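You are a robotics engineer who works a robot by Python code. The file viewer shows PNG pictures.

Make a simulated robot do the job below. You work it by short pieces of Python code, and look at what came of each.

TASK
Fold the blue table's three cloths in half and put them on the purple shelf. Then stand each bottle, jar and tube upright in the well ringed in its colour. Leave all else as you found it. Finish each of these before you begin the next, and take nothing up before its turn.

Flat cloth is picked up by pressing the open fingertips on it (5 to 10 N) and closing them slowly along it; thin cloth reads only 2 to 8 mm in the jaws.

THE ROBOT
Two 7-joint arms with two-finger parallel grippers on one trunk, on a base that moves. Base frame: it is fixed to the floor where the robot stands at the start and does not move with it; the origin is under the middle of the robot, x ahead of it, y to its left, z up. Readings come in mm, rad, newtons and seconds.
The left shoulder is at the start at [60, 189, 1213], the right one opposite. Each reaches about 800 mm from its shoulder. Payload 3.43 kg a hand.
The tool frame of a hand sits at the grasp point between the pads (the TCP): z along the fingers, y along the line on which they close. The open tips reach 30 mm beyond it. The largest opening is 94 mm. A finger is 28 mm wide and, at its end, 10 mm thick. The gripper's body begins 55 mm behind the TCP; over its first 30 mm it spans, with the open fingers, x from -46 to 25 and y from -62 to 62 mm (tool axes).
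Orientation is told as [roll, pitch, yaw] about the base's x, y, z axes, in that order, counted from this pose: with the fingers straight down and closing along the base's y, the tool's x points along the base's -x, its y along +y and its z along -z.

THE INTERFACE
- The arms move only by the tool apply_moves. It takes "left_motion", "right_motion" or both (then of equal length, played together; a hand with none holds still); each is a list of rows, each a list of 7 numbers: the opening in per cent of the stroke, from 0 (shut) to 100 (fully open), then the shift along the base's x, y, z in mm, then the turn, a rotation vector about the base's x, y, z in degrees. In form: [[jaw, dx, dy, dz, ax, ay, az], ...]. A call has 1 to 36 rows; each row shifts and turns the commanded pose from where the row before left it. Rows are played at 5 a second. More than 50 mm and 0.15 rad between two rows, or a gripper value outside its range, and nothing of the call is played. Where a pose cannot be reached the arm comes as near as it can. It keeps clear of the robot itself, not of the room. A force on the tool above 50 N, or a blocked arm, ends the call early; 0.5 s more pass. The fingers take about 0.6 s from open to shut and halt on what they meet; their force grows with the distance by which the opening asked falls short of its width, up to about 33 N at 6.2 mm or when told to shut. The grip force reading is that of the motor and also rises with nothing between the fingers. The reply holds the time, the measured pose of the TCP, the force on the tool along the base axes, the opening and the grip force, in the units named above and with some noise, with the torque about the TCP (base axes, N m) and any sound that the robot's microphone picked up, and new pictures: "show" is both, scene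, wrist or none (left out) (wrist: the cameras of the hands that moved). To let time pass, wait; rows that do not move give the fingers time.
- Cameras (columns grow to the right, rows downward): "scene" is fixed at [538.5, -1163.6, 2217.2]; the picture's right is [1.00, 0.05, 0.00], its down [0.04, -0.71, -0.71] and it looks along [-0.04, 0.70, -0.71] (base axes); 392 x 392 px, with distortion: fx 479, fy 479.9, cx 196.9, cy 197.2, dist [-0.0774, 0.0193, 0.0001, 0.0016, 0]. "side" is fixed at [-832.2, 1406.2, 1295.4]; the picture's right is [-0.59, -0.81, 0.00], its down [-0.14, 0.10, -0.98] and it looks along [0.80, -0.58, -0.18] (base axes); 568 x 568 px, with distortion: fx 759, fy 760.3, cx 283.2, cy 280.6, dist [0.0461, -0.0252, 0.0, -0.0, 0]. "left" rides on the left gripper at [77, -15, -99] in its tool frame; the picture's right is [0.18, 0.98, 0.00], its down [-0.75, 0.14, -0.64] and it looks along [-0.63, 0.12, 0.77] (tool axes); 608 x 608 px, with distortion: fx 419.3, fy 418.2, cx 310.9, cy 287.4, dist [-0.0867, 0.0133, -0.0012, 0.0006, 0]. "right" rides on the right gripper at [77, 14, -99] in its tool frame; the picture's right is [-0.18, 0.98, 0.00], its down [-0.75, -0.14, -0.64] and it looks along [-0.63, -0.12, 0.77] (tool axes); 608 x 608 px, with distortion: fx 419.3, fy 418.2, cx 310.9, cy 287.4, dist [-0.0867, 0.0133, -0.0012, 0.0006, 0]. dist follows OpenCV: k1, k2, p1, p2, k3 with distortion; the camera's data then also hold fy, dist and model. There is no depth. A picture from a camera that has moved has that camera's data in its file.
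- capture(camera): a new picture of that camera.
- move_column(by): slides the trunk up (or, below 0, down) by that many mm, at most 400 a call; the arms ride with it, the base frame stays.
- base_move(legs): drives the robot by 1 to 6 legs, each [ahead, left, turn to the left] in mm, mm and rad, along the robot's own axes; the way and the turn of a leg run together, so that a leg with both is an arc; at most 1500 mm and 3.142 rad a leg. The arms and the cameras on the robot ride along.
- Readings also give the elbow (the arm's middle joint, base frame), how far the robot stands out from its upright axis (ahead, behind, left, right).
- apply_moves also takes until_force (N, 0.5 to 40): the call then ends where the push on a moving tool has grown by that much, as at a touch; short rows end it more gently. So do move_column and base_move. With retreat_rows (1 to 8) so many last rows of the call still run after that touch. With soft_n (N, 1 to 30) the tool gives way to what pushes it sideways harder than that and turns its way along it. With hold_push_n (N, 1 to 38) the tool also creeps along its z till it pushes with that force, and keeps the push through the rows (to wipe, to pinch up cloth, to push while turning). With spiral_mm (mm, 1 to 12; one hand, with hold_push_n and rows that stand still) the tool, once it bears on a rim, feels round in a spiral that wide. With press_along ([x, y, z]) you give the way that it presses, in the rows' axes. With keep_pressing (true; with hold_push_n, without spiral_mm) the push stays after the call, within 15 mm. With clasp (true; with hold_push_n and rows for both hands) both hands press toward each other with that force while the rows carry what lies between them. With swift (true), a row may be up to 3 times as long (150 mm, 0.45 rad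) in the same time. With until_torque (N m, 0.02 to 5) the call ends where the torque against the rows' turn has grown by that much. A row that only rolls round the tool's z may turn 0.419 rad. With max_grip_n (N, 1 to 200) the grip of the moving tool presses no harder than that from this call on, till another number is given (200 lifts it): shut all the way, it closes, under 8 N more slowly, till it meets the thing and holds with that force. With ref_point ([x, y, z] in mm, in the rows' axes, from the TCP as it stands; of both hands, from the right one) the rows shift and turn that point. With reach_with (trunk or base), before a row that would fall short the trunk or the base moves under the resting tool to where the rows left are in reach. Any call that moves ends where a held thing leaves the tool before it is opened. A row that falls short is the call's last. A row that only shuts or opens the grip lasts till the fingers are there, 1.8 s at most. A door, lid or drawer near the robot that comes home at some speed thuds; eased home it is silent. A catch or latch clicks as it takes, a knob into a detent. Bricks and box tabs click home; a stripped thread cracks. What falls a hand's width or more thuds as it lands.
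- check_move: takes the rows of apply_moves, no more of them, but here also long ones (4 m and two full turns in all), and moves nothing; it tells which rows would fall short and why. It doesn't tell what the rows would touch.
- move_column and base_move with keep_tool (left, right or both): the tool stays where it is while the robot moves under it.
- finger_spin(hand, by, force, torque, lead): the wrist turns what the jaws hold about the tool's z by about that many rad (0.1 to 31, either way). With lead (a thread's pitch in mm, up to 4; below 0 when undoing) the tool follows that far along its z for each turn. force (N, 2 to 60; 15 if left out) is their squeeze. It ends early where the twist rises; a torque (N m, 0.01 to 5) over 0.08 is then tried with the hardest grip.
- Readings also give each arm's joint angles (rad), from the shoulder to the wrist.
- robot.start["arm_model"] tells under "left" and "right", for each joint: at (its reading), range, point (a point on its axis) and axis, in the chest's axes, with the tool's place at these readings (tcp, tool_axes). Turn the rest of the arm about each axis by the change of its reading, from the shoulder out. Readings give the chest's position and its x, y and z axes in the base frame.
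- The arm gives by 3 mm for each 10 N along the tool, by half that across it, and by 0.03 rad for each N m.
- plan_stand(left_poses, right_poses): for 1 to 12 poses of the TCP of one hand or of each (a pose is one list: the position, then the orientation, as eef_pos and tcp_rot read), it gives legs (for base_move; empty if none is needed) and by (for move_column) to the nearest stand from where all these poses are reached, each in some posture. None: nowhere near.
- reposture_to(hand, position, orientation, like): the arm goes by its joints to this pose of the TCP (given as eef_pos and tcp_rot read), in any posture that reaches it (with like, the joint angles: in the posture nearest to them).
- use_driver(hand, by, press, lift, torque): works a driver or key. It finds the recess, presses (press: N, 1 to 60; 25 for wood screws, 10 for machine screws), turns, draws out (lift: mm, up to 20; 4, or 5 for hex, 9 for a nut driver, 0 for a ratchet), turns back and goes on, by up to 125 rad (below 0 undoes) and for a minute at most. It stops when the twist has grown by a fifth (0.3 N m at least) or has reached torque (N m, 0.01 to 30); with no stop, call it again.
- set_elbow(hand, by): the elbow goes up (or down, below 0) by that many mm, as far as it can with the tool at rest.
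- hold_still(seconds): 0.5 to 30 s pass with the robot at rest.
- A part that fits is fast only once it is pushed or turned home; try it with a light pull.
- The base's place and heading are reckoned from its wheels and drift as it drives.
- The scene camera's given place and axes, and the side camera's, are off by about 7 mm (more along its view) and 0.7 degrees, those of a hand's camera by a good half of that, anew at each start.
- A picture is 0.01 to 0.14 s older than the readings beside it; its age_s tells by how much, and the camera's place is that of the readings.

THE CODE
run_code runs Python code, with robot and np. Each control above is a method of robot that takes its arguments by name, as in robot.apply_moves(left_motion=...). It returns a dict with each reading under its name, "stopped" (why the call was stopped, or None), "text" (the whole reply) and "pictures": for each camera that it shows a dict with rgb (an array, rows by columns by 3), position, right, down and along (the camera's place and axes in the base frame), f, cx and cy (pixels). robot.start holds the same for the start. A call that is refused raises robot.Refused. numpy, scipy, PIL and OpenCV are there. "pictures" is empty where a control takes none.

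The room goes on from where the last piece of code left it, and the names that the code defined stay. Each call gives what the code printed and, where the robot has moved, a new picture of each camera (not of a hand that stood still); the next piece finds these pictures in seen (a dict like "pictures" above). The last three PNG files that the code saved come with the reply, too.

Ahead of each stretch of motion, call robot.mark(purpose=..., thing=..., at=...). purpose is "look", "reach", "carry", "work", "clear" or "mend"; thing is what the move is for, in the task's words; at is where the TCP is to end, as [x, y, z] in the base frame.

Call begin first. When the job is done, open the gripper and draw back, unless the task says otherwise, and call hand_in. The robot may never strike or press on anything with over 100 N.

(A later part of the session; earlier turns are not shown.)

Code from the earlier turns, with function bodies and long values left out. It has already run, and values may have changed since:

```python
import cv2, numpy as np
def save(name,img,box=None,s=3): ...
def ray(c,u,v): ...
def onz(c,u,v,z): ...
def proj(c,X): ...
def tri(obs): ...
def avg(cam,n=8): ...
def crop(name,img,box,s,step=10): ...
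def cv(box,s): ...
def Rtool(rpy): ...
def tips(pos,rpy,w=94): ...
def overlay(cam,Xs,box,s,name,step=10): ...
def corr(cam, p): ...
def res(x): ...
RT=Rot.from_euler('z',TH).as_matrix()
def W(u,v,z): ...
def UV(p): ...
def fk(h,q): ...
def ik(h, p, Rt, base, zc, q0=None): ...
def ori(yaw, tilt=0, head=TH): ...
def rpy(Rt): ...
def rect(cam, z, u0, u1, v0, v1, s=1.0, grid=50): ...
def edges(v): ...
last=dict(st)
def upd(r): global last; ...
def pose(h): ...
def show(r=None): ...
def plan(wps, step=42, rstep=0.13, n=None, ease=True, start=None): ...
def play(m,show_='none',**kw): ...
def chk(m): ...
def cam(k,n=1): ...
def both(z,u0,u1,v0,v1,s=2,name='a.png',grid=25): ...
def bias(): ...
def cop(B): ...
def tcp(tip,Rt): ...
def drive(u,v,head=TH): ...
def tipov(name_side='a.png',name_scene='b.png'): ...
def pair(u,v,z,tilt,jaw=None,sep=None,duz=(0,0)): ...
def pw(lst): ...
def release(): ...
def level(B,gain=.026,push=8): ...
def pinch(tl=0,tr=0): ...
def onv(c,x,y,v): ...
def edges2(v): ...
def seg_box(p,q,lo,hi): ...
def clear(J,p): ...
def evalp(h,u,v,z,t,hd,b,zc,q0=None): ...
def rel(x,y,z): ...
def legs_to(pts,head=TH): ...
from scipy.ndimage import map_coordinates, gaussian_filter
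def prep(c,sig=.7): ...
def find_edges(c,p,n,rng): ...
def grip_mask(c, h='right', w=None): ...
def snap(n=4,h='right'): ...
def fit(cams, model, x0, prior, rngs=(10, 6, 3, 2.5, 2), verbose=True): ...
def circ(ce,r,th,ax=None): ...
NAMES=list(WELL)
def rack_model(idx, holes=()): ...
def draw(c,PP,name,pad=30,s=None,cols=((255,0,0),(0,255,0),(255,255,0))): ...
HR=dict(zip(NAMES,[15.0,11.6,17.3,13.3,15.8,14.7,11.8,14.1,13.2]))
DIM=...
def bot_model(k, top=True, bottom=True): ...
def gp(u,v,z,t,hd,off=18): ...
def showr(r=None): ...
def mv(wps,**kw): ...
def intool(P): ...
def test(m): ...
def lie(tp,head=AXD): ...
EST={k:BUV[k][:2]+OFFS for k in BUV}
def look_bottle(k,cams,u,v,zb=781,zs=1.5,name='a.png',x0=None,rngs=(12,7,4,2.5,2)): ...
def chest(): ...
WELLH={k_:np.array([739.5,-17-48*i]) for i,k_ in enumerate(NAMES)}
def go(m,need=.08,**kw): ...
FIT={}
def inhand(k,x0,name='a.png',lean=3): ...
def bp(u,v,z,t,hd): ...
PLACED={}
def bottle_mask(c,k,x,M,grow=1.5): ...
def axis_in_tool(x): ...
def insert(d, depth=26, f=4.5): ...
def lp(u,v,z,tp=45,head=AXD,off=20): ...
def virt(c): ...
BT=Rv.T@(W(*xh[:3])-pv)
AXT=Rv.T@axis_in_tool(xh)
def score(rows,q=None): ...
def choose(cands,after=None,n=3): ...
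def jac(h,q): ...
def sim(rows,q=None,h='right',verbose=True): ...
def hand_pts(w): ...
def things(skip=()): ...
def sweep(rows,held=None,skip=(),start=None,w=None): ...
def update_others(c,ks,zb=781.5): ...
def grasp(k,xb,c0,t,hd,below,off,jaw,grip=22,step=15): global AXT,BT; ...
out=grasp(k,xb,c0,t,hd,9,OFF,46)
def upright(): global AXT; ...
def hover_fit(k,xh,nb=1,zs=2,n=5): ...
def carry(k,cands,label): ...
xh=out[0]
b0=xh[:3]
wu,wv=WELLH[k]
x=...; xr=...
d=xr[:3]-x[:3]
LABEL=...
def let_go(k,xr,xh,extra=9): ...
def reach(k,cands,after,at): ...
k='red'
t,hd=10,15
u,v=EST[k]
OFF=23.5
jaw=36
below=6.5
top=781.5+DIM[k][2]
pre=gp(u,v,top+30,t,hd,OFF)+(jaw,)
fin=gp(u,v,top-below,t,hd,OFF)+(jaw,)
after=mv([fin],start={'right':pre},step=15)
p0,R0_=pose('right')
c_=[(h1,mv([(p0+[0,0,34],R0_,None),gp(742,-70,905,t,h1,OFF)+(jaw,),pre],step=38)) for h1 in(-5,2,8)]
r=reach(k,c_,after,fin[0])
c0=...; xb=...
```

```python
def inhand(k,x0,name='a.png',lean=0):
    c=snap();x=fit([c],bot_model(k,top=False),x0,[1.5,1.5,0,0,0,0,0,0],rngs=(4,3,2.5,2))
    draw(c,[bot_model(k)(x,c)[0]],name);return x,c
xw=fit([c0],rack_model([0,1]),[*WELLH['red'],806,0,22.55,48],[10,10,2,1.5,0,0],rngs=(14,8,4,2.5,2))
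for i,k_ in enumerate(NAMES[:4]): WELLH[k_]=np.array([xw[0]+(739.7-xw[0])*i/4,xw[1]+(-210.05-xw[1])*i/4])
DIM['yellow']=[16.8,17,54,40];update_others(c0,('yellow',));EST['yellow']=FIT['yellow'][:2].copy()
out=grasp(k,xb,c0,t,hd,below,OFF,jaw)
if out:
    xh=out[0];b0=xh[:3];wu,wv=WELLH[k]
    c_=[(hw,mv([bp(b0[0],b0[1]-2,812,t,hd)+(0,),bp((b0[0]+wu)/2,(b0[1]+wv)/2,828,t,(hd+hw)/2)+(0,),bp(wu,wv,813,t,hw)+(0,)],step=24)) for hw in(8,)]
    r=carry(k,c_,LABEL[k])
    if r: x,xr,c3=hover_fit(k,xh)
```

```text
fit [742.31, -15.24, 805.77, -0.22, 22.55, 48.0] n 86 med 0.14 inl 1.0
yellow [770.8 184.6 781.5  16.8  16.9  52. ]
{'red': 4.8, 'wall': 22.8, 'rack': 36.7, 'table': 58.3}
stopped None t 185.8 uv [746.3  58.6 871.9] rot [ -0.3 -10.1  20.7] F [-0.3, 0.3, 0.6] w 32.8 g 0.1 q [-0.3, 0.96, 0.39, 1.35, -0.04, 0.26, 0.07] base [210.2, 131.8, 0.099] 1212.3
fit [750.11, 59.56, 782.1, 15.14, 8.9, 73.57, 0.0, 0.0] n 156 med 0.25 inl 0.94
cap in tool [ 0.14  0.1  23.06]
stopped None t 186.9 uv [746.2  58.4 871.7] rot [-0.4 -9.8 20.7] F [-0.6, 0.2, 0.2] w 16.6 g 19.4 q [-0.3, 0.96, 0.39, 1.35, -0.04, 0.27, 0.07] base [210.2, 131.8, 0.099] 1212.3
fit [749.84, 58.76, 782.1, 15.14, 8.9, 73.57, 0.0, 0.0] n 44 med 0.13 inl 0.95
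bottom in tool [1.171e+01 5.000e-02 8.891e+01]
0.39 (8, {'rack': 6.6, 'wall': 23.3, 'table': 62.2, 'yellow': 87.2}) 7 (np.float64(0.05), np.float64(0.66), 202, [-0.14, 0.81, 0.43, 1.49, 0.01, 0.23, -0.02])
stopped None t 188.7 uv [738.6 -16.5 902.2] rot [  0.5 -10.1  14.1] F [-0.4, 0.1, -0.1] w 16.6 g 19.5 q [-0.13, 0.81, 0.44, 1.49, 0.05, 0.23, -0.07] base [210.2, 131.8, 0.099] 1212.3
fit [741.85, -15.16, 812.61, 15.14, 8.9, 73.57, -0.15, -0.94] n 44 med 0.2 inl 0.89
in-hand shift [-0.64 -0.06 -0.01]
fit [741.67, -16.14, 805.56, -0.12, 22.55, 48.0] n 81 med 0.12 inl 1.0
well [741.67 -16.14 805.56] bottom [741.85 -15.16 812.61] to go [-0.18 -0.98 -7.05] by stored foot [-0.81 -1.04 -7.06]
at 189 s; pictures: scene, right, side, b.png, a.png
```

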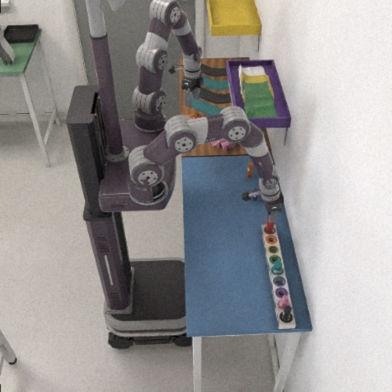

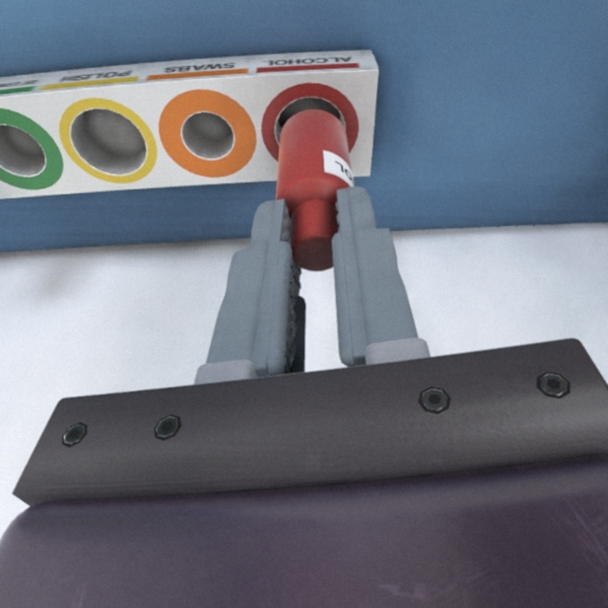

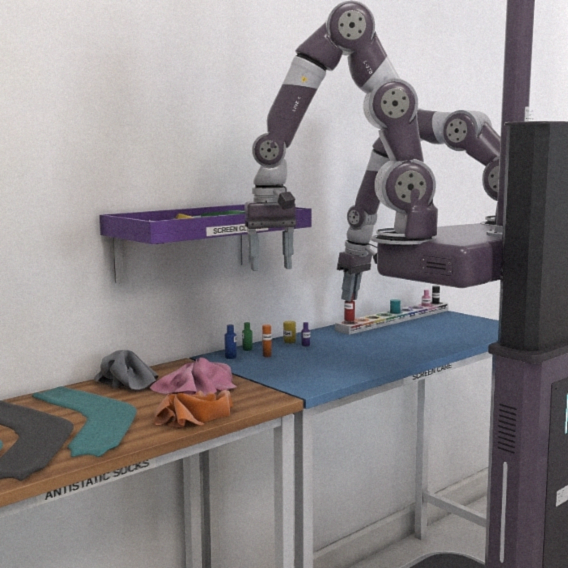

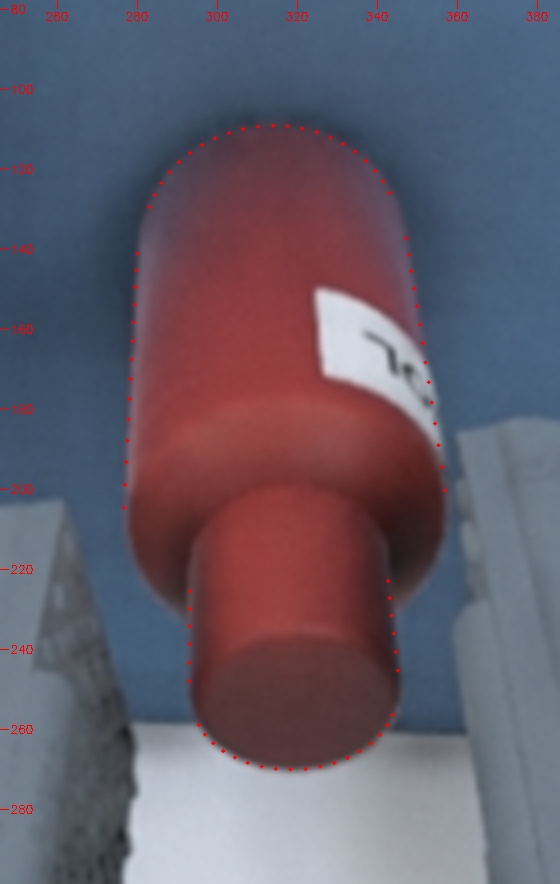

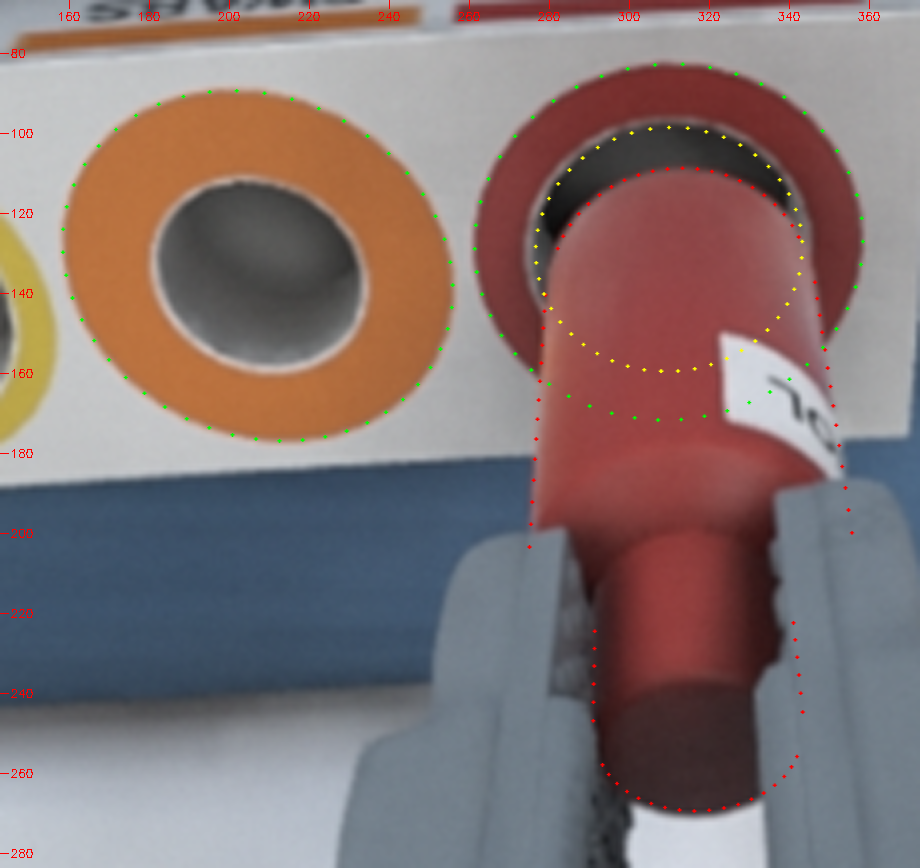

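```python
def seated():
    p,Rt=pose('right');return UV(p+Rt@BT)[2]<790.5
d=xr[:3]-x[:3];d[0]-=.2
r=insert(d,depth=21)
if r and seated():
    let_go(k,xr,xh,extra=10)
    k='purple';t,hd=14,25;u,v=EST[k];OFF=24;jaw=32;below=6
    top=781.5+DIM[k][2];pre=gp(u,v,top+32,t,hd,OFF)+(jaw,);fin=gp(u,v,top-below,t,hd,OFF)+(jaw,)
    after=mv([fin],start={'right':pre},step=15);p0,R0_=pose('right')
    c_=[(h1,mv([(p0+[0,0,26],R0_,None),gp(725,90,892,12,h1,OFF)+(jaw,),pre],step=38)) for h1 in(12,18)]
    r=reach(k,c_,after,fin[0])
    if r: c0=snap();xb=look_bottle(k,[c0],u,v,781.5)
```

```text
stopped stopped in row 12 (right hand): the force on the tool changed by as much as was asked; the commanded pose now lies on the row's line, as far along as the tool got t 191.6 uv [738.  -17.  877.4] rot [  0.5 -10.1  14.1] F [0.0, 0.1, -0.3] w 16.6 g 20.0 q [-0.13, 0.88, 0.45, 1.45, 0.06, 0.19, -0.08] base [210.2, 131.8, 0.099] 1212.3
bottom now [741.8 -15.5 787.8] M [-0.02, 0.0, 0.0]
stopped None t 192.2 uv [738.8 -17.3 877.6] rot [  0.5 -10.1  13.6] F [0.2, -0.2, 0.0] w 26.8 g 0.1 q [-0.13, 0.88, 0.44, 1.44, 0.05, 0.2, -0.06] base [210.2, 131.8, 0.099] 1212.3
0.72 (18, {'red': 2.9, 'purple': 24.5, 'wall': 37.4, 'yellow': 43.3}) 8 (np.float64(0.1), np.float64(0.73), 96, [-0.56, 0.98, 0.42, 1.31, -0.16, 0.18, 0.28])
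stopped None t 194.2 uv [707.4 176.1 898.7] rot [ -0.5 -14.1  31. ] F [-0.2, 0.1, 0.3] w 29.6 g 0.0 q [-0.56, 0.87, 0.43, 1.37, -0.17, 0.23, 0.28] base [210.2, 131.8, 0.099] 1212.3
fit [712.52, 179.1, 781.52, 11.38, 7.07, 62.8, 0.0, 0.0] n 78 med 0.4 inl 0.86
at 194 s; pictures: scene, right, side, a.png
```

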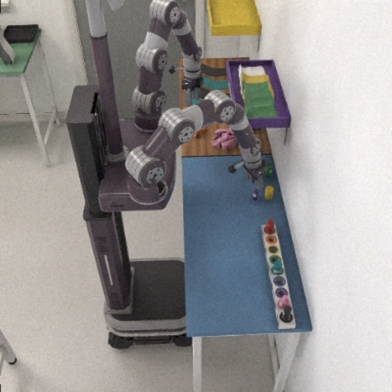

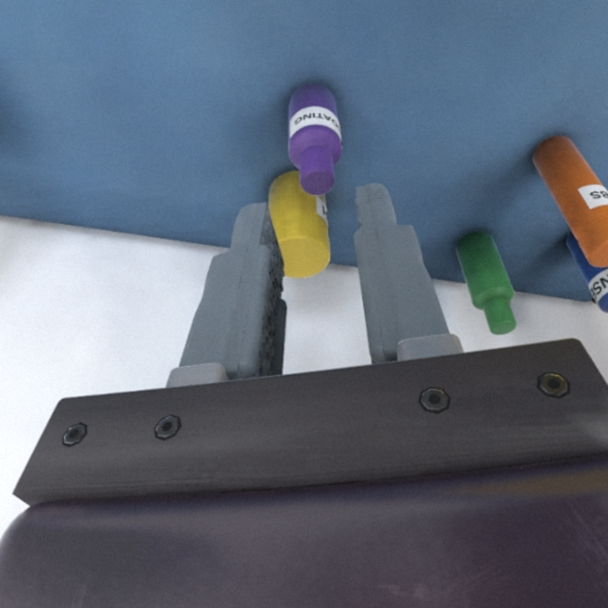

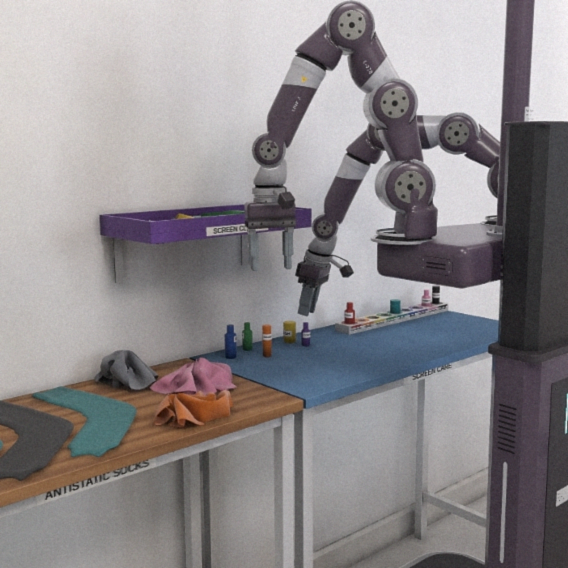

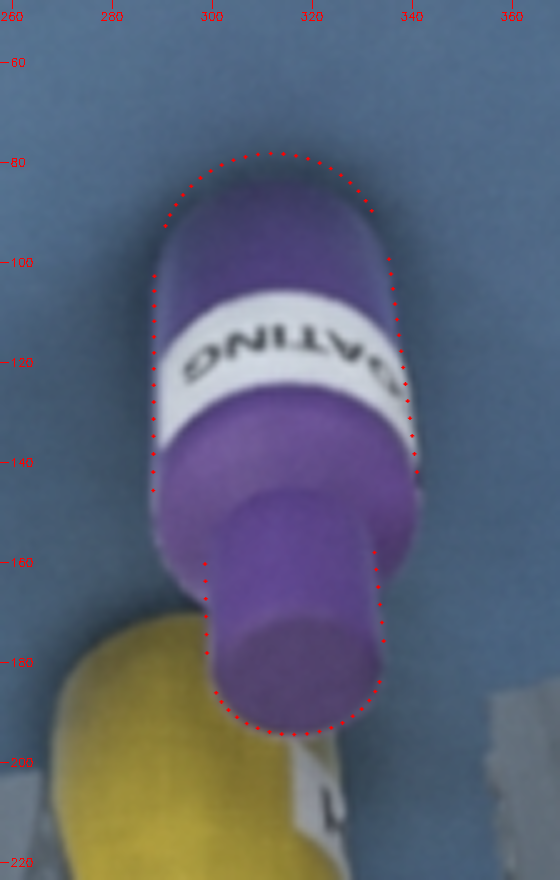

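```python
def prep_ch(c):
    if 'ch' not in c:
        f=np.log(np.stack([gaussian_filter(c['rgb'][...,i].astype(float),.8) for i in range(3)],-1)+6)
        c['ch']=np.stack([150*(f[...,0]-f[...,1]),150*(f[...,2]-f[...,1]),0*f[...,1]],-1)
    return c['ch']
_fe=find_edges
CHROMA=True
def find_edges(c,p,n,rng):
    off,ok=_fe(c,p,n,rng)
    if CHROMA and len(p) in(62,80):
        d={'sm':prep_ch(c),'sig':.7};o2,k2=_fe(d,p[40:62],n[40:62],rng);off[40:62]=o2;ok[40:62]=k2
    return off,ok
xb=look_bottle(k,[c0],u+1.5,v+1,781.5)
DIM['green']=[12.7,7.5,70,48];DIM['orange']=[11.2,11.4,77,60]
update_others(c0,('green','orange'))
# bias of the colour edge, on a bottle whose foot was clear
cchk=out[1];print(fit([cchk],bot_model('red'),out[0],[3,3,0,0,0,0,0,0],rngs=(4,2,2))[:2]);CHROMA=False;print(fit([cchk],bot_model('red'),out[0],[3,3,0,0,0,0,0,0],rngs=(4,2,2))[:2]);CHROMA=True
```

```text
fit [715.43, 180.06, 781.52, 11.78, 7.24, 59.14, 0.0, 0.0] n 78 med 0.22 inl 0.91
green [788.2 317.4 781.5  13.    7.8  69.9]
orange [707.7 318.6 781.5  11.1  11.2  76.7]
fit [750.0, 59.64, 782.1, 15.14, 8.9, 73.57, 0.0, 0.0] n 76 med 0.24 inl 0.92
[750.00459605  59.63932531]
fit [750.1, 59.65, 782.1, 15.14, 8.9, 73.57, 0.0, 0.0] n 76 med 0.17 inl 0.92
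[750.10478292  59.65483726]
at 194 s; pictures: a.png
```

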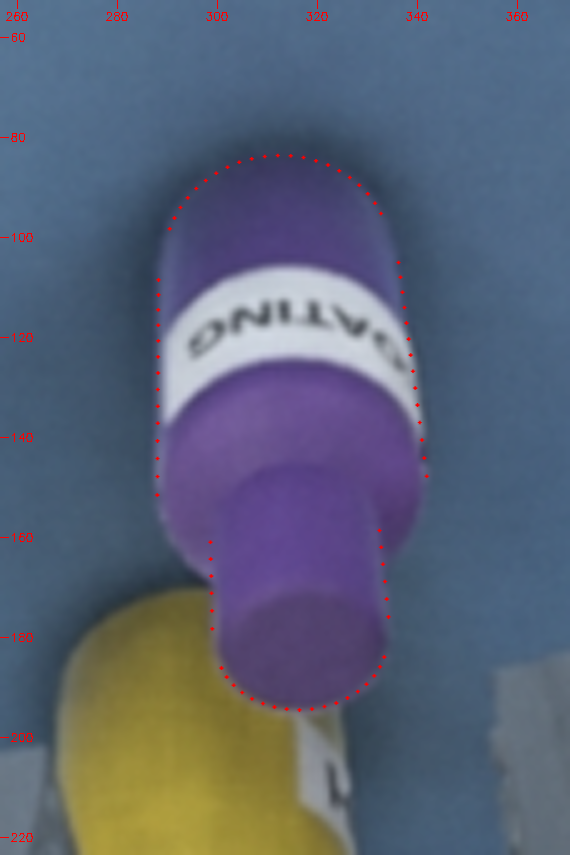

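```python
for kk in('green','orange'): EST[kk]=FIT[kk][:2].copy()
DIM[k]=[11.6,7.1,59.5,39];DIM['green']=[13,7.8,69.9,48];DIM['orange']=[11.1,11.2,76.7,60]
xb[0]-=.4;xb[5]+=.5
out=grasp(k,xb,c0,t,hd,below,OFF,jaw)
if out:
    xh=out[0];b0=xh[:3];wu,wv=WELLH[k]
    c_=[((h1,hw),mv([bp(b0[0]-3,b0[1]-2,812,t,hd)+(0,),bp(682,20,840,t,h1)+(0,),bp(700,-220,852,t,hw+8)+(0,),bp(wu-3,wv+3,836,t,hw)+(0,),bp(wu,wv,813,t,hw)+(0,)],step=36)) for h1 in(12,20) for hw in(-5,-15,-22)]
    r=carry(k,c_,LABEL[k])
    if r: x,xr,c3=hover_fit(k,xh)
```

```text
{'purple': 5.7, 'yellow': 19.7, 'table': 45.0, 'wall': 56.1}
stopped None t 195.6 uv [709.9 177.  858.8] rot [  0.  -14.3  30.9] F [-0.2, 0.0, 0.2] w 29.6 g 0.1 q [-0.56, 0.99, 0.43, 1.29, -0.16, 0.18, 0.27] base [210.2, 131.8, 0.099] 1212.3
fit [714.73, 179.86, 782.62, 11.65, 6.91, 59.54, 0.0, 0.0] n 159 med 0.24 inl 0.94
cap in tool [ 0.19  0.59 23.31]
stopped None t 196.6 uv [709.2 177.3 859.1] rot [ -0.1 -14.1  30.9] F [-0.3, 0.2, 0.2] w 12.8 g 21.9 q [-0.56, 0.99, 0.43, 1.29, -0.16, 0.19, 0.27] base [210.2, 131.8, 0.099] 1212.3
fit [714.47, 179.75, 782.62, 11.65, 6.91, 59.54, 0.0, 0.0] n 42 med 0.24 inl 0.98
bottom in tool [1.297e+01 7.000e-02 7.560e+01]
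1.44 ((20, -22), {'rack': 6.7, 'teal': 15.9, 'yellow': 20.8, 'pink': 21.8}) 18 (np.float64(0.33), np.float64(0.64), 98, [0.48, 0.89, 0.5, 1.24, 0.1, 0.27, -0.2])
stopped None t 201.2 uv [ 733.3 -305.1  889.2] rot [  0.5 -14.1 -16.4] F [0.3, -0.4, -0.5] w 12.8 g 20.9 q [0.48, 0.88, 0.52, 1.23, 0.13, 0.27, -0.22] base [210.2, 131.8, 0.099] 1212.4
fit [739.42, -306.79, 812.74, 11.65, 6.91, 59.54, -0.23, -0.57] n 41 med 0.32 inl 0.85
in-hand shift [ 0.41 -0.21  0.02]
fit [738.4, -306.9, 805.82, -0.09, 22.55, 48.0] n 100 med 0.17 inl 1.0
well [ 738.4  -306.9   805.82] bottom [ 739.42 -306.79  812.74] to go [-1.02 -0.12 -6.92] by stored foot [-0.6  -0.33 -6.9 ]
at 201 s; pictures: scene, right, side, b.png, a.png
```

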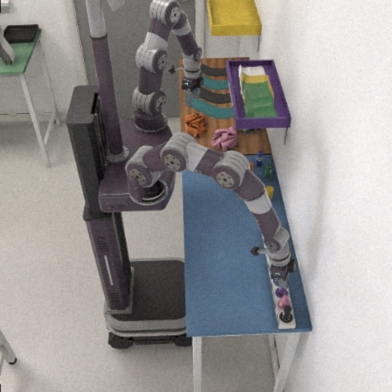

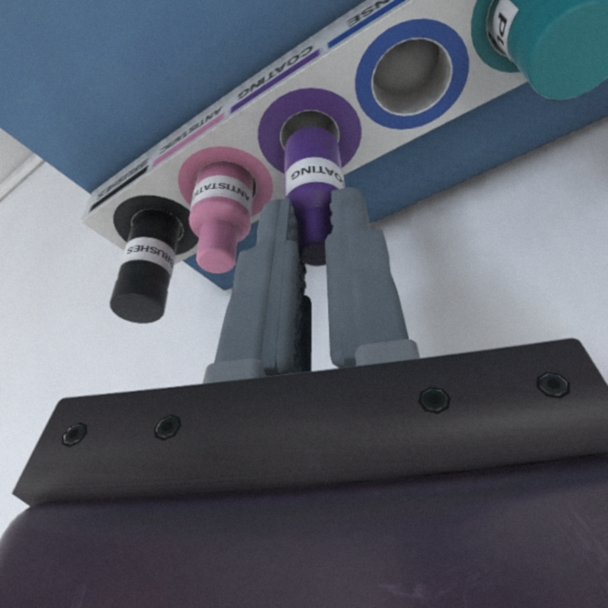

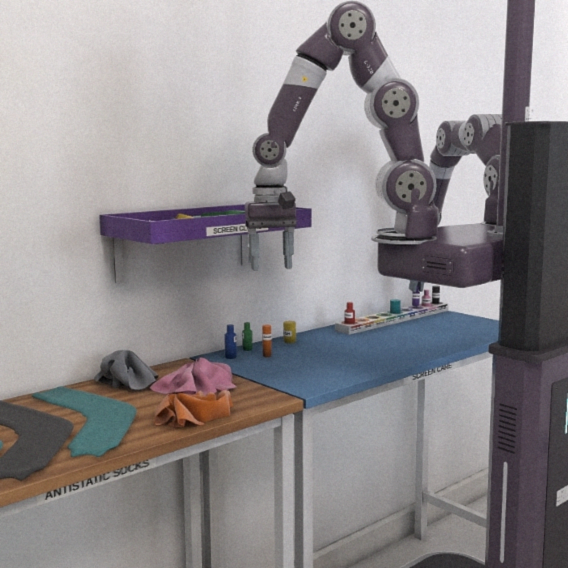

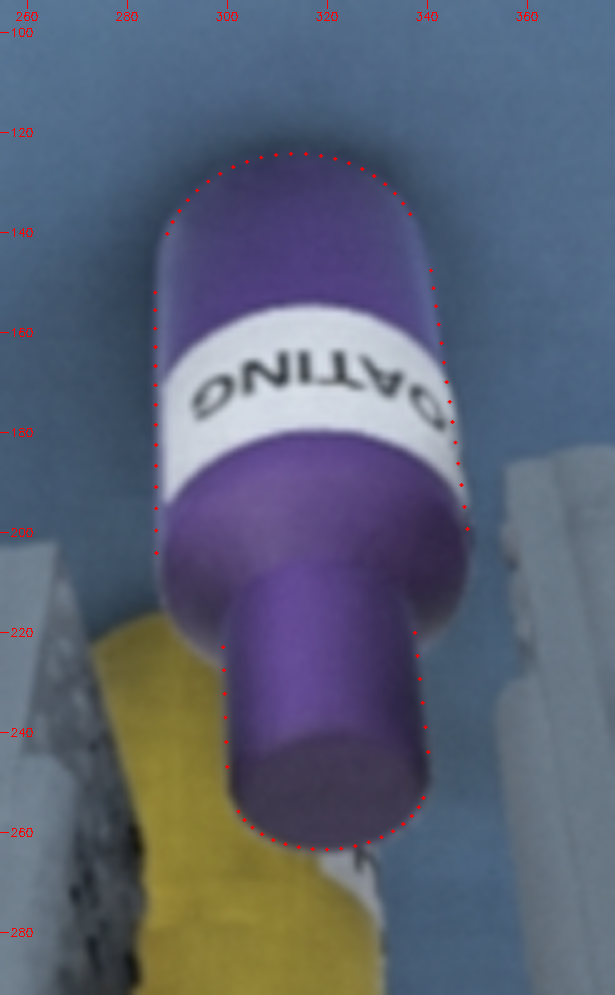

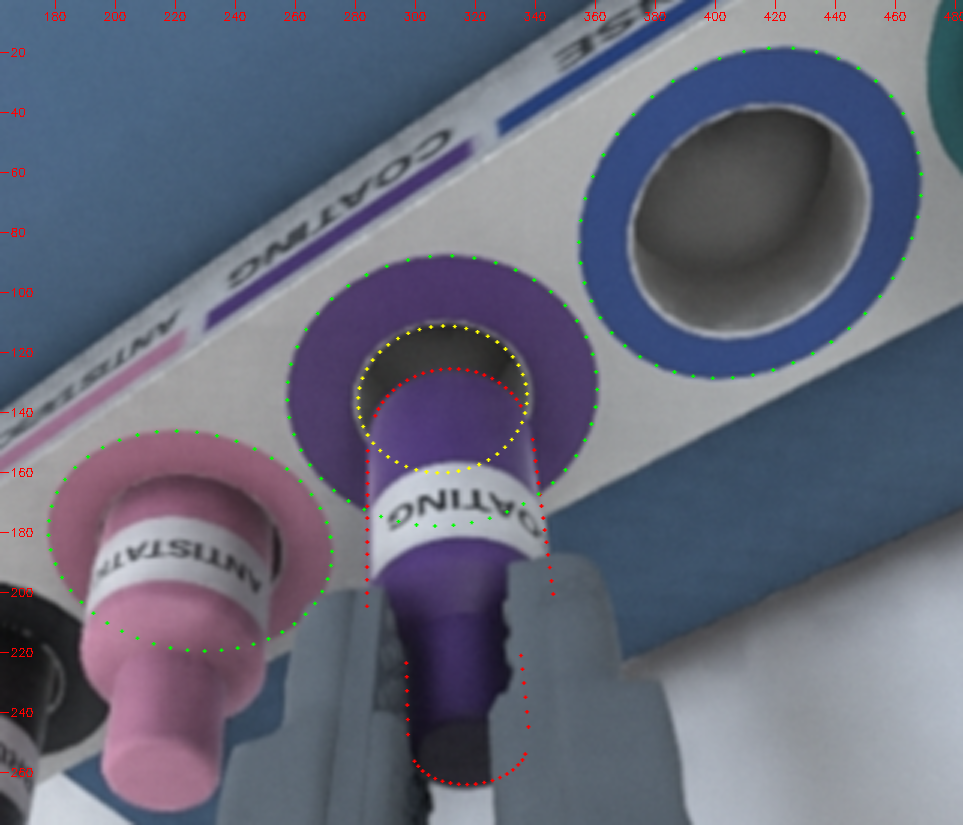

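```python
d=xr[:3]-x[:3];d[0]+=.15
r=insert(d,depth=21)
if r and seated():
    WELLH['blue']=np.array([xr[0]+.6,xr[1]+48.3])
    let_go(k,xr,xh,extra=10)
    k='yellow';DIM[k]=[16.8,16.9,52,38];t,hd=15,10;u,v=EST[k];OFF=21;jaw=50;below=9
    top=781.5+DIM[k][2];pre=gp(u,v,top+38,t,hd,OFF)+(jaw,);fin=gp(u,v,top-below,t,hd,OFF)+(jaw,)
    after=mv([fin],start={'right':pre},step=15);p0,R0_=pose('right')
    print(sweep(after['right_motion'],start=pre[:2]))
    c_=[((t1,h1,h2),mv([(p0+[0,0,28],R0_,None),gp(742,-170,900,t1,h1,OFF)+(38,),gp(755,40,903,t1,h2,OFF)+(jaw,),pre],step=42)) for t1 in(8,11,14) for h1 in(-15,-8) for h2 in(4,10)]
    r=reach(k,c_,after,fin[0])
    if r: c0=snap();xb=look_bottle(k,[c0],u,v,781.5)
```

```text
stopped stopped in row 12 (right hand): the force on the tool changed by as much as was asked; the commanded pose now lies on the row's line, as far along as the tool got t 204.2 uv [ 732.1 -304.7  865.1] rot [  0.5 -14.1 -16.4] F [0.1, 0.0, 0.2] w 12.8 g 21.0 q [0.48, 0.94, 0.53, 1.19, 0.15, 0.24, -0.24] base [210.2, 131.8, 0.099] 1212.3
bottom now [ 737.7 -306.2  788.6] M [-0.01, -0.01, 0.01]
stopped None t 204.8 uv [ 732.2 -304.9  864.7] rot [  0.5 -14.  -16.4] F [-0.2, 0.0, -0.2] w 22.8 g 0.2 q [0.48, 0.94, 0.52, 1.18, 0.14, 0.25, -0.24] base [210.2, 131.8, 0.099] 1212.4
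{'yellow': 5.6, 'wall': 14.3, 'table': 31.2, 'shelf': 73.3}
0.92 ((11, -8, 4), {'purple': 3.4, 'pink': 13.2, 'wall': 14.3, 'yellow': 26.0}) 16 (np.float64(0.1), np.float64(0.53), 77, [-0.54, 1.16, 0.41, 0.94, -0.24, 0.39, 0.58])
stopped None t 209.1 uv [765.4 183.2 891.4] rot [ -0.5 -15.   16. ] F [-0.3, 0.7, 0.3] w 46.6 g 0.1 q [-0.54, 1.01, 0.44, 1.03, -0.24, 0.43, 0.56] base [210.2, 131.8, 0.099] 1212.4
fit [771.46, 184.42, 781.51, 16.74, 16.84, 52.35, 0.0, 0.0] n 80 med 0.23 inl 0.99
at 209 s; pictures: scene, right, side, a.png
```

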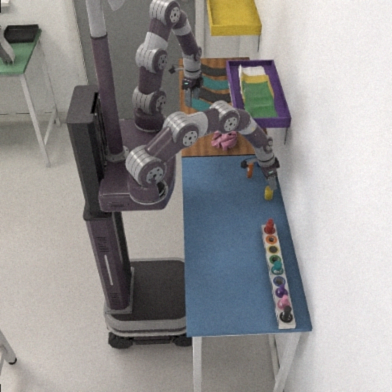

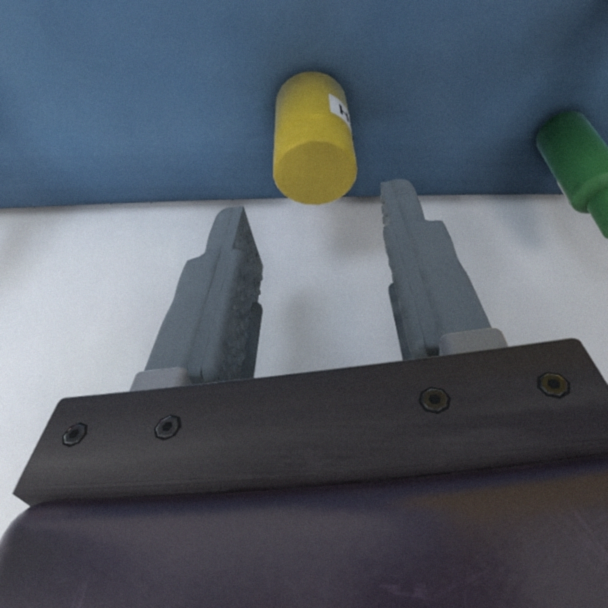

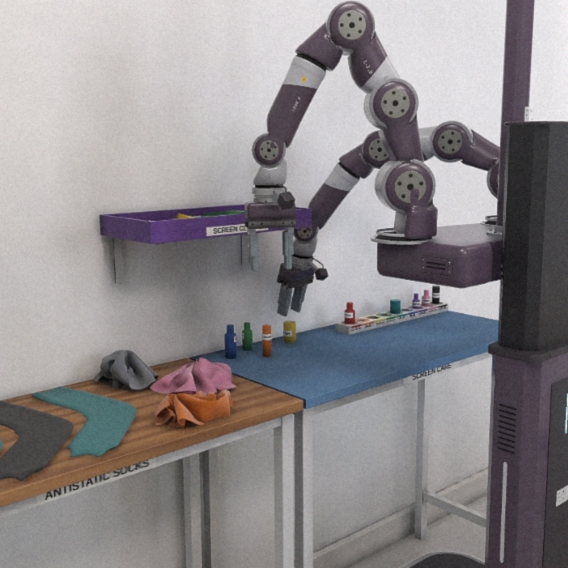

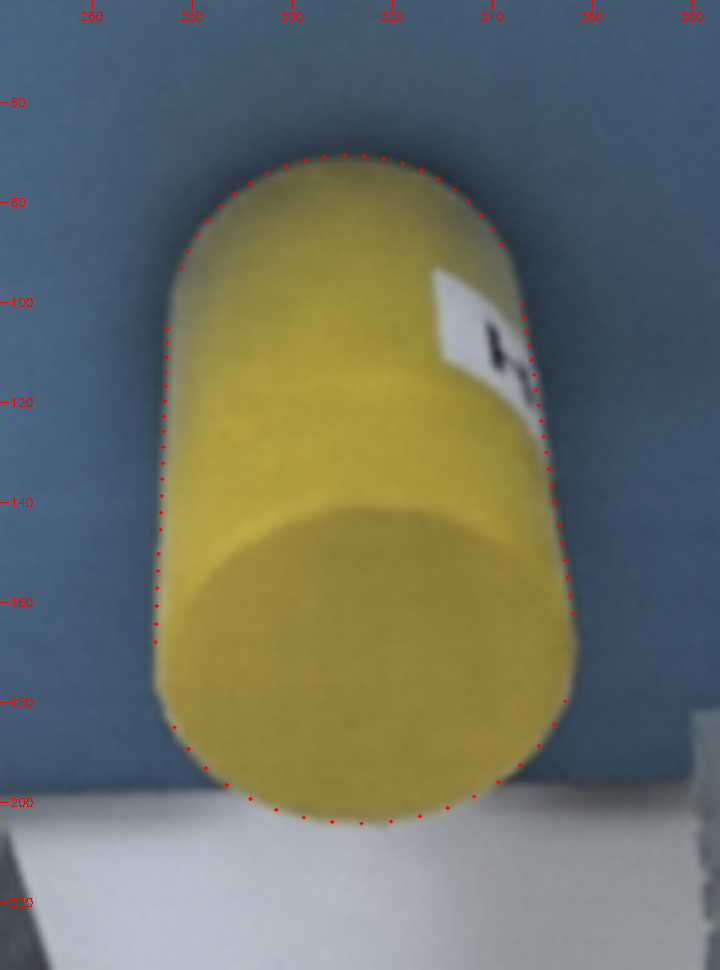

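```python
out=grasp(k,xb,c0,t,hd,below,OFF,jaw)
if out:
    xh=out[0];b0=xh[:3];wu,wv=WELLH[k]
    c_=[((h1,hw),mv([bp(b0[0]-2,b0[1]-4,810,t,hd)+(0,),bp(755,80,865,t,h1)+(0,),bp(745,-25,882,t,(h1+hw)/2)+(0,),bp(wu,wv+8,850,t,hw)+(0,),bp(wu,wv,813,t,hw)+(0,)],step=34)) for h1 in(4,8,12) for hw in(-4,0,4)]
    r=carry(k,c_,LABEL[k])
    if r: x,xr,c3=hover_fit(k,xh)
```

```text
{'yellow': 5.6, 'wall': 13.6, 'table': 31.6, 'shelf': 74.2}
stopped None t 210.6 uv [766.1 183.3 846. ] rot [  0.4 -15.   15.8] F [-0.6, 0.5, 0.5] w 46.6 g 0.1 q [-0.54, 1.15, 0.42, 0.94, -0.22, 0.39, 0.55] base [210.2, 131.8, 0.099] 1212.4
fit [770.3, 184.39, 783.55, 16.54, 16.49, 51.95, 0.0, 0.0] n 160 med 0.19 inl 0.98
cap in tool [ 0.93  0.2  19.95]
stopped None t 211.7 uv [766.  183.3 846.4] rot [  0.3 -14.7  15.8] F [-2.4, 0.8, 3.1] w 31.8 g 19.5 q [-0.54, 1.15, 0.42, 0.94, -0.22, 0.4, 0.55] base [210.2, 131.8, 0.099] 1212.5
fit [770.26, 184.18, 783.55, 16.54, 16.49, 51.95, 0.0, 0.0] n 34 med 0.2 inl 1.0
bottom in tool [11.76 -0.2  61.89]
0.62 ((8, -4), {'rack': 6.6, 'wall': 13.7, 'red': 16.8, 'table': 38.0}) 13 (np.float64(0.11), np.float64(0.56), 88, [0.08, 0.78, 0.63, 1.41, 0.06, 0.07, -0.07])
stopped None t 215.3 uv [ 736.4 -112.   874.6] rot [ -0.3 -15.4   1.9] F [-0.4, 0.2, -0.1] w 31.8 g 19.6 q [0.07, 0.78, 0.62, 1.42, -0.03, 0.05, 0.02] base [210.2, 131.8, 0.099] 1212.6
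fit [741.4, -112.63, 811.79, 16.54, 16.49, 51.95, -0.71, 0.6] n 35 med 0.5 inl 0.74
in-hand shift [-0.01  0.2  -0.02]
fit [741.18, -113.04, 805.39, -0.09, 22.55, 48.0] n 118 med 0.2 inl 1.0
well [ 741.18 -113.04  805.39] bottom [ 741.4  -112.63  811.79] to go [-0.22 -0.4  -6.4 ] by stored foot [-0.24 -0.2  -6.43]
at 215 s; pictures: scene, right, side, b.png, a.png
```

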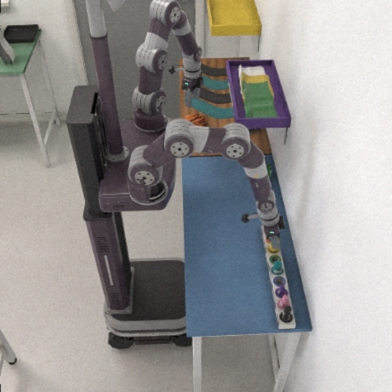

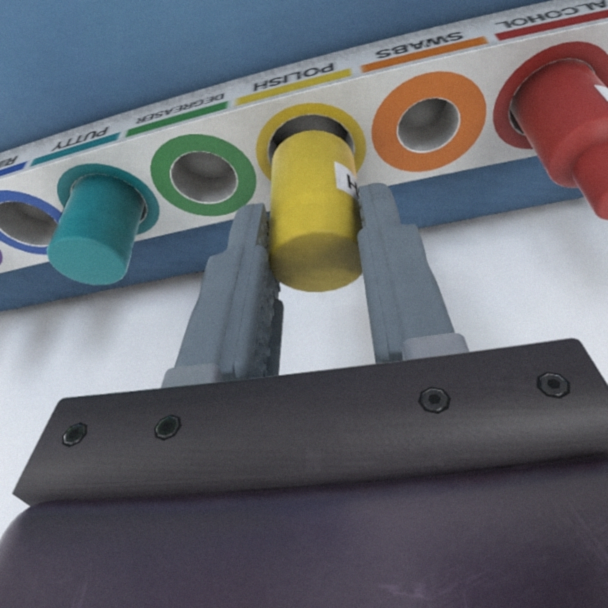

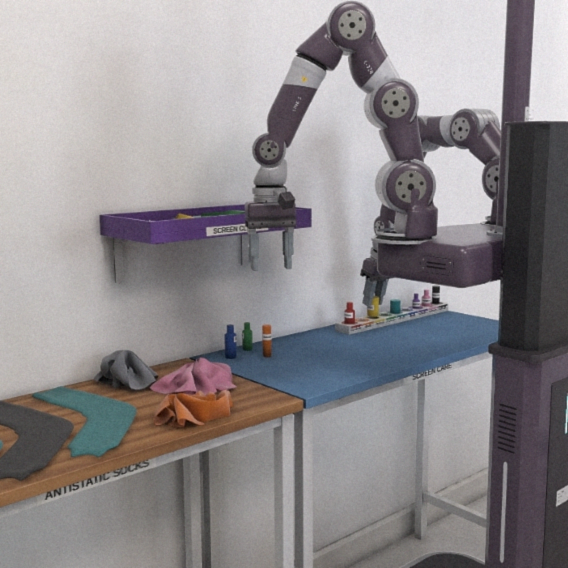

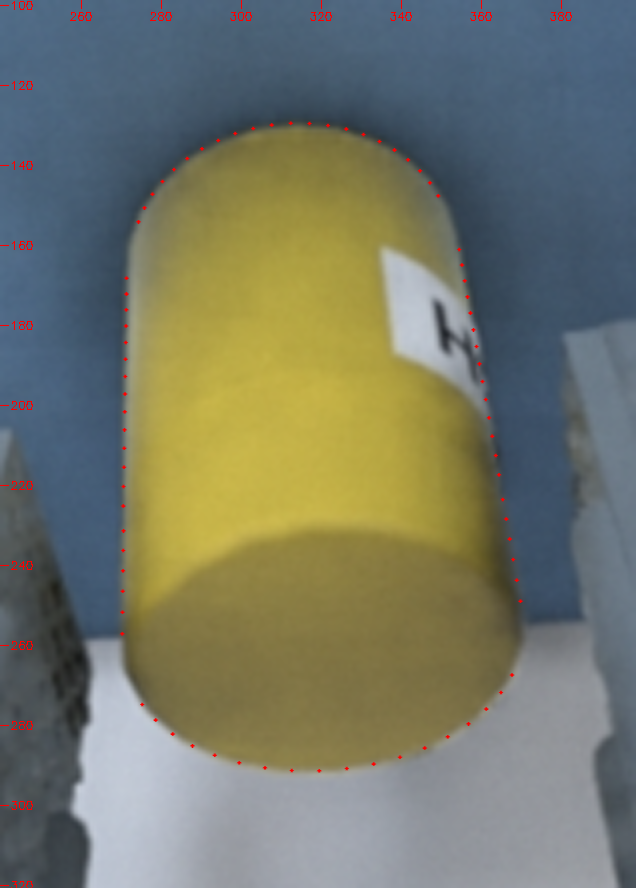

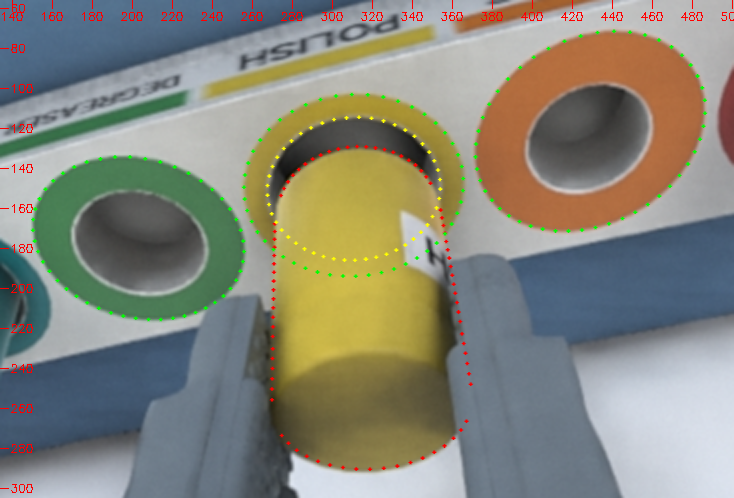

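```python
d=xr[:3]-x[:3]; print(d)
r=insert(d,depth=21)
print(seated())
showr()
```

```text
[-0.22499324 -0.4019045  -6.4032932 ]
stopped stopped in row 12 (right hand): the force on the tool changed by as much as was asked; the commanded pose now lies on the row's line, as far along as the tool got t 218.2 uv [ 736.6 -112.2  851.3] rot [ -0.3 -15.4   1.8] F [0.1, 0.0, -0.6] w 31.8 g 19.3 q [0.07, 0.84, 0.64, 1.36, -0.06, 0.03, 0.05] base [210.2, 131.8, 0.099] 1212.5
bottom now [ 741.7 -113.1  788.5] M [0.0, 0.01, 0.01]
True
stopped stopped in row 12 (right hand): the force on the tool changed by as much as was asked; the commanded pose now lies on the row's line, as far along as the tool got t 218.2 uv [ 736.6 -112.2  851.3] rot [ -0.3 -15.4   1.8] F [0.1, 0.0, -0.6] w 31.8 g 19.3 q [0.07, 0.84, 0.64, 1.36, -0.06, 0.03, 0.05] base [210.2, 131.8, 0.099] 1212.5
at 218 s; pictures: scene, right, side
```

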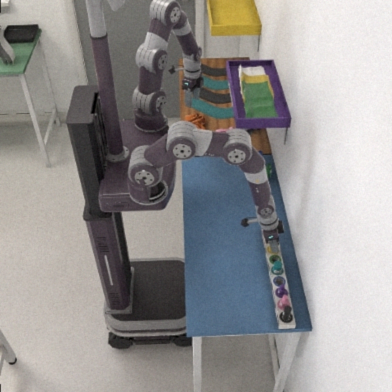

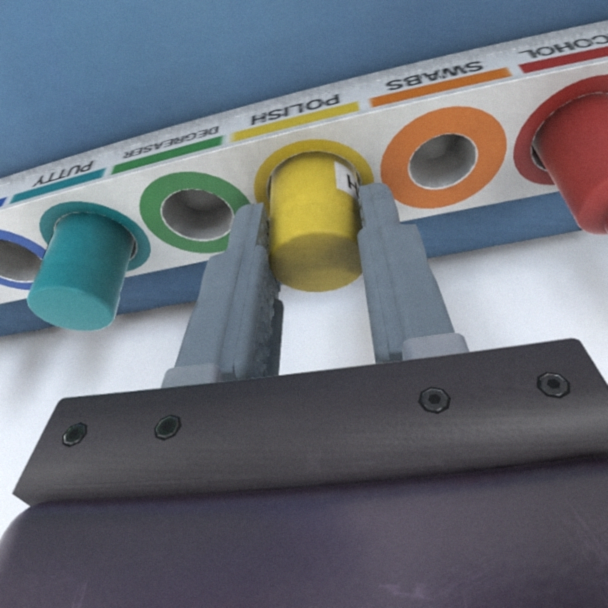

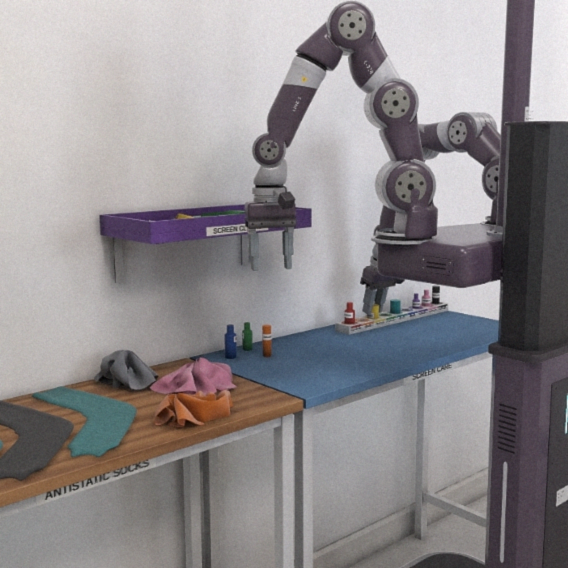

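```python
PLACED['yellow']=np.r_[xr[0],xr[1],788,xh[3:6],0,0]
p0,R0_=pose('right');j0=(31.8+9)/.94
U0=UV(p0+18*R0_[:,2]);print(U0)
def cyc(k,t,hd,hw,below,off,jaw,mid,mid2,verbose=False):
    global BT,AXT
    u,v=EST[k];zt=781.5+DIM[k][2]-below
    up=(p0+[0,0,34],R0_,j0)
    m=mv([up]+[gp(*w_,off)+(jaw,) for w_ in mid]+[gp(u,v,zt+36,t,hd,off)+(jaw,)],start={'right':(p0,R0_,j0)})
    pre=gp(u,v,zt+36,t,hd,off);g=gp(u,v,zt,t,hd,off)
    m2=mv([g+(jaw,)],start={'right':pre+(jaw,)},step=15)
    sBT,sA=BT,AXT
    BT=g[1].T@(W(u,v,781.5)-g[0]);AXT=g[1].T@np.array([0,0,1.])
    wu,wv=WELLH[k]
    m3=mv([bp(*w_)+(0,) for w_ in mid2]+[bp(wu,wv,813,t,hw)+(0,)],start={'right':g+(0,)})
    sw3=sweep(m3['right_motion'],held=k,start=g,w=2*DIM[k][1])
    BT,AXT=sBT,sA
    rows=m['right_motion']+m2['right_motion']+m3['right_motion']+[[0,0,0,-12,0,0,0]]*2
    s,info=score(rows)
    if verbose: sim(rows)
    return s,info,sweep(m['right_motion']+m2['right_motion']),sw3
u,v=EST['orange']
for t in (40,45,50):
  for hd in (0,15,30):
    for hw in (0,-15):
        mid=[(690,100,915,(15+t)/2+5,hd/2)]
        mid2=[(u-4,v-10,812,t,hd),(690,150,835,t,(hd+hw)/2),(715,-40,835,t,hw)]
        print(t,hd,hw,cyc('orange',t,hd,hw,14,18,45,mid,mid2))
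```

```text
[ 741.39700053 -112.63635339  833.94754828]
40 0 0 (np.float64(15.147425275658346), (np.float64(0.41), np.float64(-0.79), 62, [-0.05, 0.36, 2.26, -0.18, -1.34, 0.03, 1.36]), {'yellow': 2.1, 'orange': 5.6, 'rack': 18.5, 'red': 24.6}, {'rack': 6.7, 'red': 6.8, 'yellow': 19.4, 'blue': 47.1})
40 0 -15 (np.float64(14.594887056996873), (np.float64(0.41), np.float64(-0.73), 62, [-0.16, 0.38, 2.2, -0.15, -1.39, 0.27, 1.71]), {'yellow': 2.1, 'orange': 5.6, 'rack': 18.5, 'red': 24.6}, {'rack': 6.7, 'red': 6.9, 'yellow': 20.6, 'blue': 47.0})
40 15 0 (np.float64(15.334300727623026), (np.float64(0.41), np.float64(-0.84), 65, [-0.05, 0.37, 2.26, -0.2, -1.15, 0.03, 1.17]), {'yellow': 2.1, 'orange': 6.1, 'rack': 18.5, 'red': 24.9}, {'rack': 6.7, 'red': 6.7, 'yellow': 19.4, 'blue': 47.1})
40 15 -15 (np.float64(14.975192266712272), (np.float64(0.41), np.float64(-0.8), 65, [-0.16, 0.42, 2.23, -0.25, -1.29, 0.28, 1.6]), {'yellow': 2.1, 'orange': 6.1, 'rack': 18.5, 'red': 24.9}, {'rack': 6.7, 'red': 6.9, 'yellow': 20.6, 'blue': 47.1})
40 30 0 (np.float64(3.5376432776866347), (np.float64(0.2), np.float64(0.59), 52, [-0.05, 0.64, 1.04, 1.38, 0.04, -0.61, -0.01]), {'yellow': 2.1, 'orange': 6.9, 'rack': 18.5, 'red': 25.2}, {'red': 6.7, 'rack': 6.7, 'yellow': 19.4, 'green': 45.7})
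40 30 -15 (np.float64(3.6570053240750258), (np.float64(0.2), np.float64(0.67), 52, [-0.16, 0.68, 0.97, 1.39, 0.47, -0.61, -0.07]), {'yellow': 2.1, 'orange': 6.9, 'rack': 18.5, 'red': 25.2}, {'rack': 6.7, 'red': 7.3, 'yellow': 20.6, 'green': 46.0})
45 0 0 (np.float64(16.268347737530686), (np.float64(0.44), np.float64(-0.97), 77, [-0.05, 0.66, 2.39, -0.69, -1.64, 0.03, 1.67]), {'yellow': 2.1, 'orange': 5.3, 'rack': 18.5, 'red': 24.5}, {'rack': 6.7, 'red': 6.8, 'yellow': 19.1, 'blue': 47.4})
45 0 -15 (np.float64(15.091476649341864), (np.float64(0.44), np.float64(-0.86), 77, [-0.18, 0.49, 2.28, -0.35, -1.65, 0.31, 1.97]), {'yellow': 2.1, 'orange': 5.3, 'rack': 18.5, 'red': 24.5}, {'rack': 6.7, 'red': 6.9, 'yellow': 20.1, 'blue': 47.4})
45 15 0 (np.float64(16.509384911738344), (np.float64(0.44), np.float64(-1.0), 82, [-0.05, 0.67, 2.39, -0.71, -1.44, 0.03, 1.46]), {'yellow': 2.1, 'orange': 5.7, 'rack': 18.5, 'red': 24.7}, {'rack': 6.7, 'red': 6.7, 'yellow': 19.1, 'blue': 47.5})
45 15 -15 (np.float64(15.595375954871404), (np.float64(0.44), np.float64(-0.91), 82, [-0.18, 0.56, 2.31, -0.48, -1.54, 0.31, 1.85]), {'yellow': 2.1, 'orange': 5.7, 'rack': 18.5, 'red': 24.7}, {'rack': 6.7, 'red': 6.9, 'yellow': 20.1, 'blue': 47.4})
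45 30 0 (np.float64(1.7121618244407841), (np.float64(0.13), np.float64(0.71), 67, [-0.05, 0.75, 0.91, 1.5, 0.04, -0.8, -0.0]), {'yellow': 2.1, 'orange': 6.4, 'rack': 18.5, 'red': 25.1}, {'red': 6.7, 'rack': 6.7, 'yellow': 19.1, 'green': 46.4})
45 30 -15 (np.float64(1.8314667622203729), (np.float64(0.13), np.float64(0.77), 67, [-0.18, 0.77, 0.87, 1.49, 0.44, -0.78, -0.0]), {'yellow': 2.1, 'orange': 6.4, 'rack': 18.5, 'red': 25.1}, {'rack': 6.7, 'red': 7.3, 'yellow': 20.1, 'green': 46.7})
50 0 0 (np.float64(18.640155818934165), (np.float64(0.47), np.float64(-1.16), 91, [-0.05, 1.03, 2.41, -1.13, -2.46, 0.05, 2.49]), {'yellow': 2.1, 'orange': 5.2, 'rack': 18.5, 'red': 24.3}, {'rack': 6.7, 'red': 6.8, 'yellow': 19.1, 'blue': 47.8})
50 0 -15 (np.float64(15.901570656113227), (np.float64(0.47), np.float64(-0.92), 91, [-0.2, 0.6, 2.32, -0.47, -1.91, 0.37, 2.23]), {'yellow': 2.1, 'orange': 5.2, 'rack': 18.5, 'red': 24.3}, {'rack': 6.7, 'red': 6.9, 'yellow': 19.7, 'blue': 47.8})
50 15 0 (np.float64(19.200154501282746), (np.float64(0.47), np.float64(-1.23), 96, [-0.05, 1.09, 2.4, -1.2, -2.2, 0.04, 2.23]), {'yellow': 2.1, 'orange': 5.5, 'rack': 18.5, 'red': 24.6}, {'rack': 6.7, 'red': 6.7, 'yellow': 19.1, 'blue': 48.0})
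50 15 -15 (np.float64(16.22573457795089), (np.float64(0.47), np.float64(-0.96), 96, [-0.2, 0.7, 2.34, -0.63, -1.8, 0.36, 2.12]), {'yellow': 2.1, 'orange': 5.5, 'rack': 18.5, 'red': 24.6}, {'rack': 6.7, 'red': 7.4, 'yellow': 19.7, 'blue': 48.2})
50 30 0 (np.float64(1.3218888245935558), (np.float64(0.14), np.float64(0.67), 82, [-0.05, 0.78, 0.95, 1.49, 0.04, -0.94, 0.0]), {'yellow': 2.1, 'orange': 6.0, 'rack': 18.5, 'red': 24.9}, {'red': 6.7, 'rack': 6.7, 'yellow': 19.1, 'green': 47.0})
50 30 -15 (np.float64(1.4437956744652598), (np.float64(0.14), np.float64(0.73), 82, [-0.2, 0.8, 0.91, 1.47, 0.44, -0.91, 0.02]), {'yellow': 2.1, 'orange': 6.0, 'rack': 18.5, 'red': 24.9}, {'rack': 6.7, 'red': 7.3, 'yellow': 19.7, 'green': 47.1})
at 218 s; pictures: none, as the robot has not moved
```

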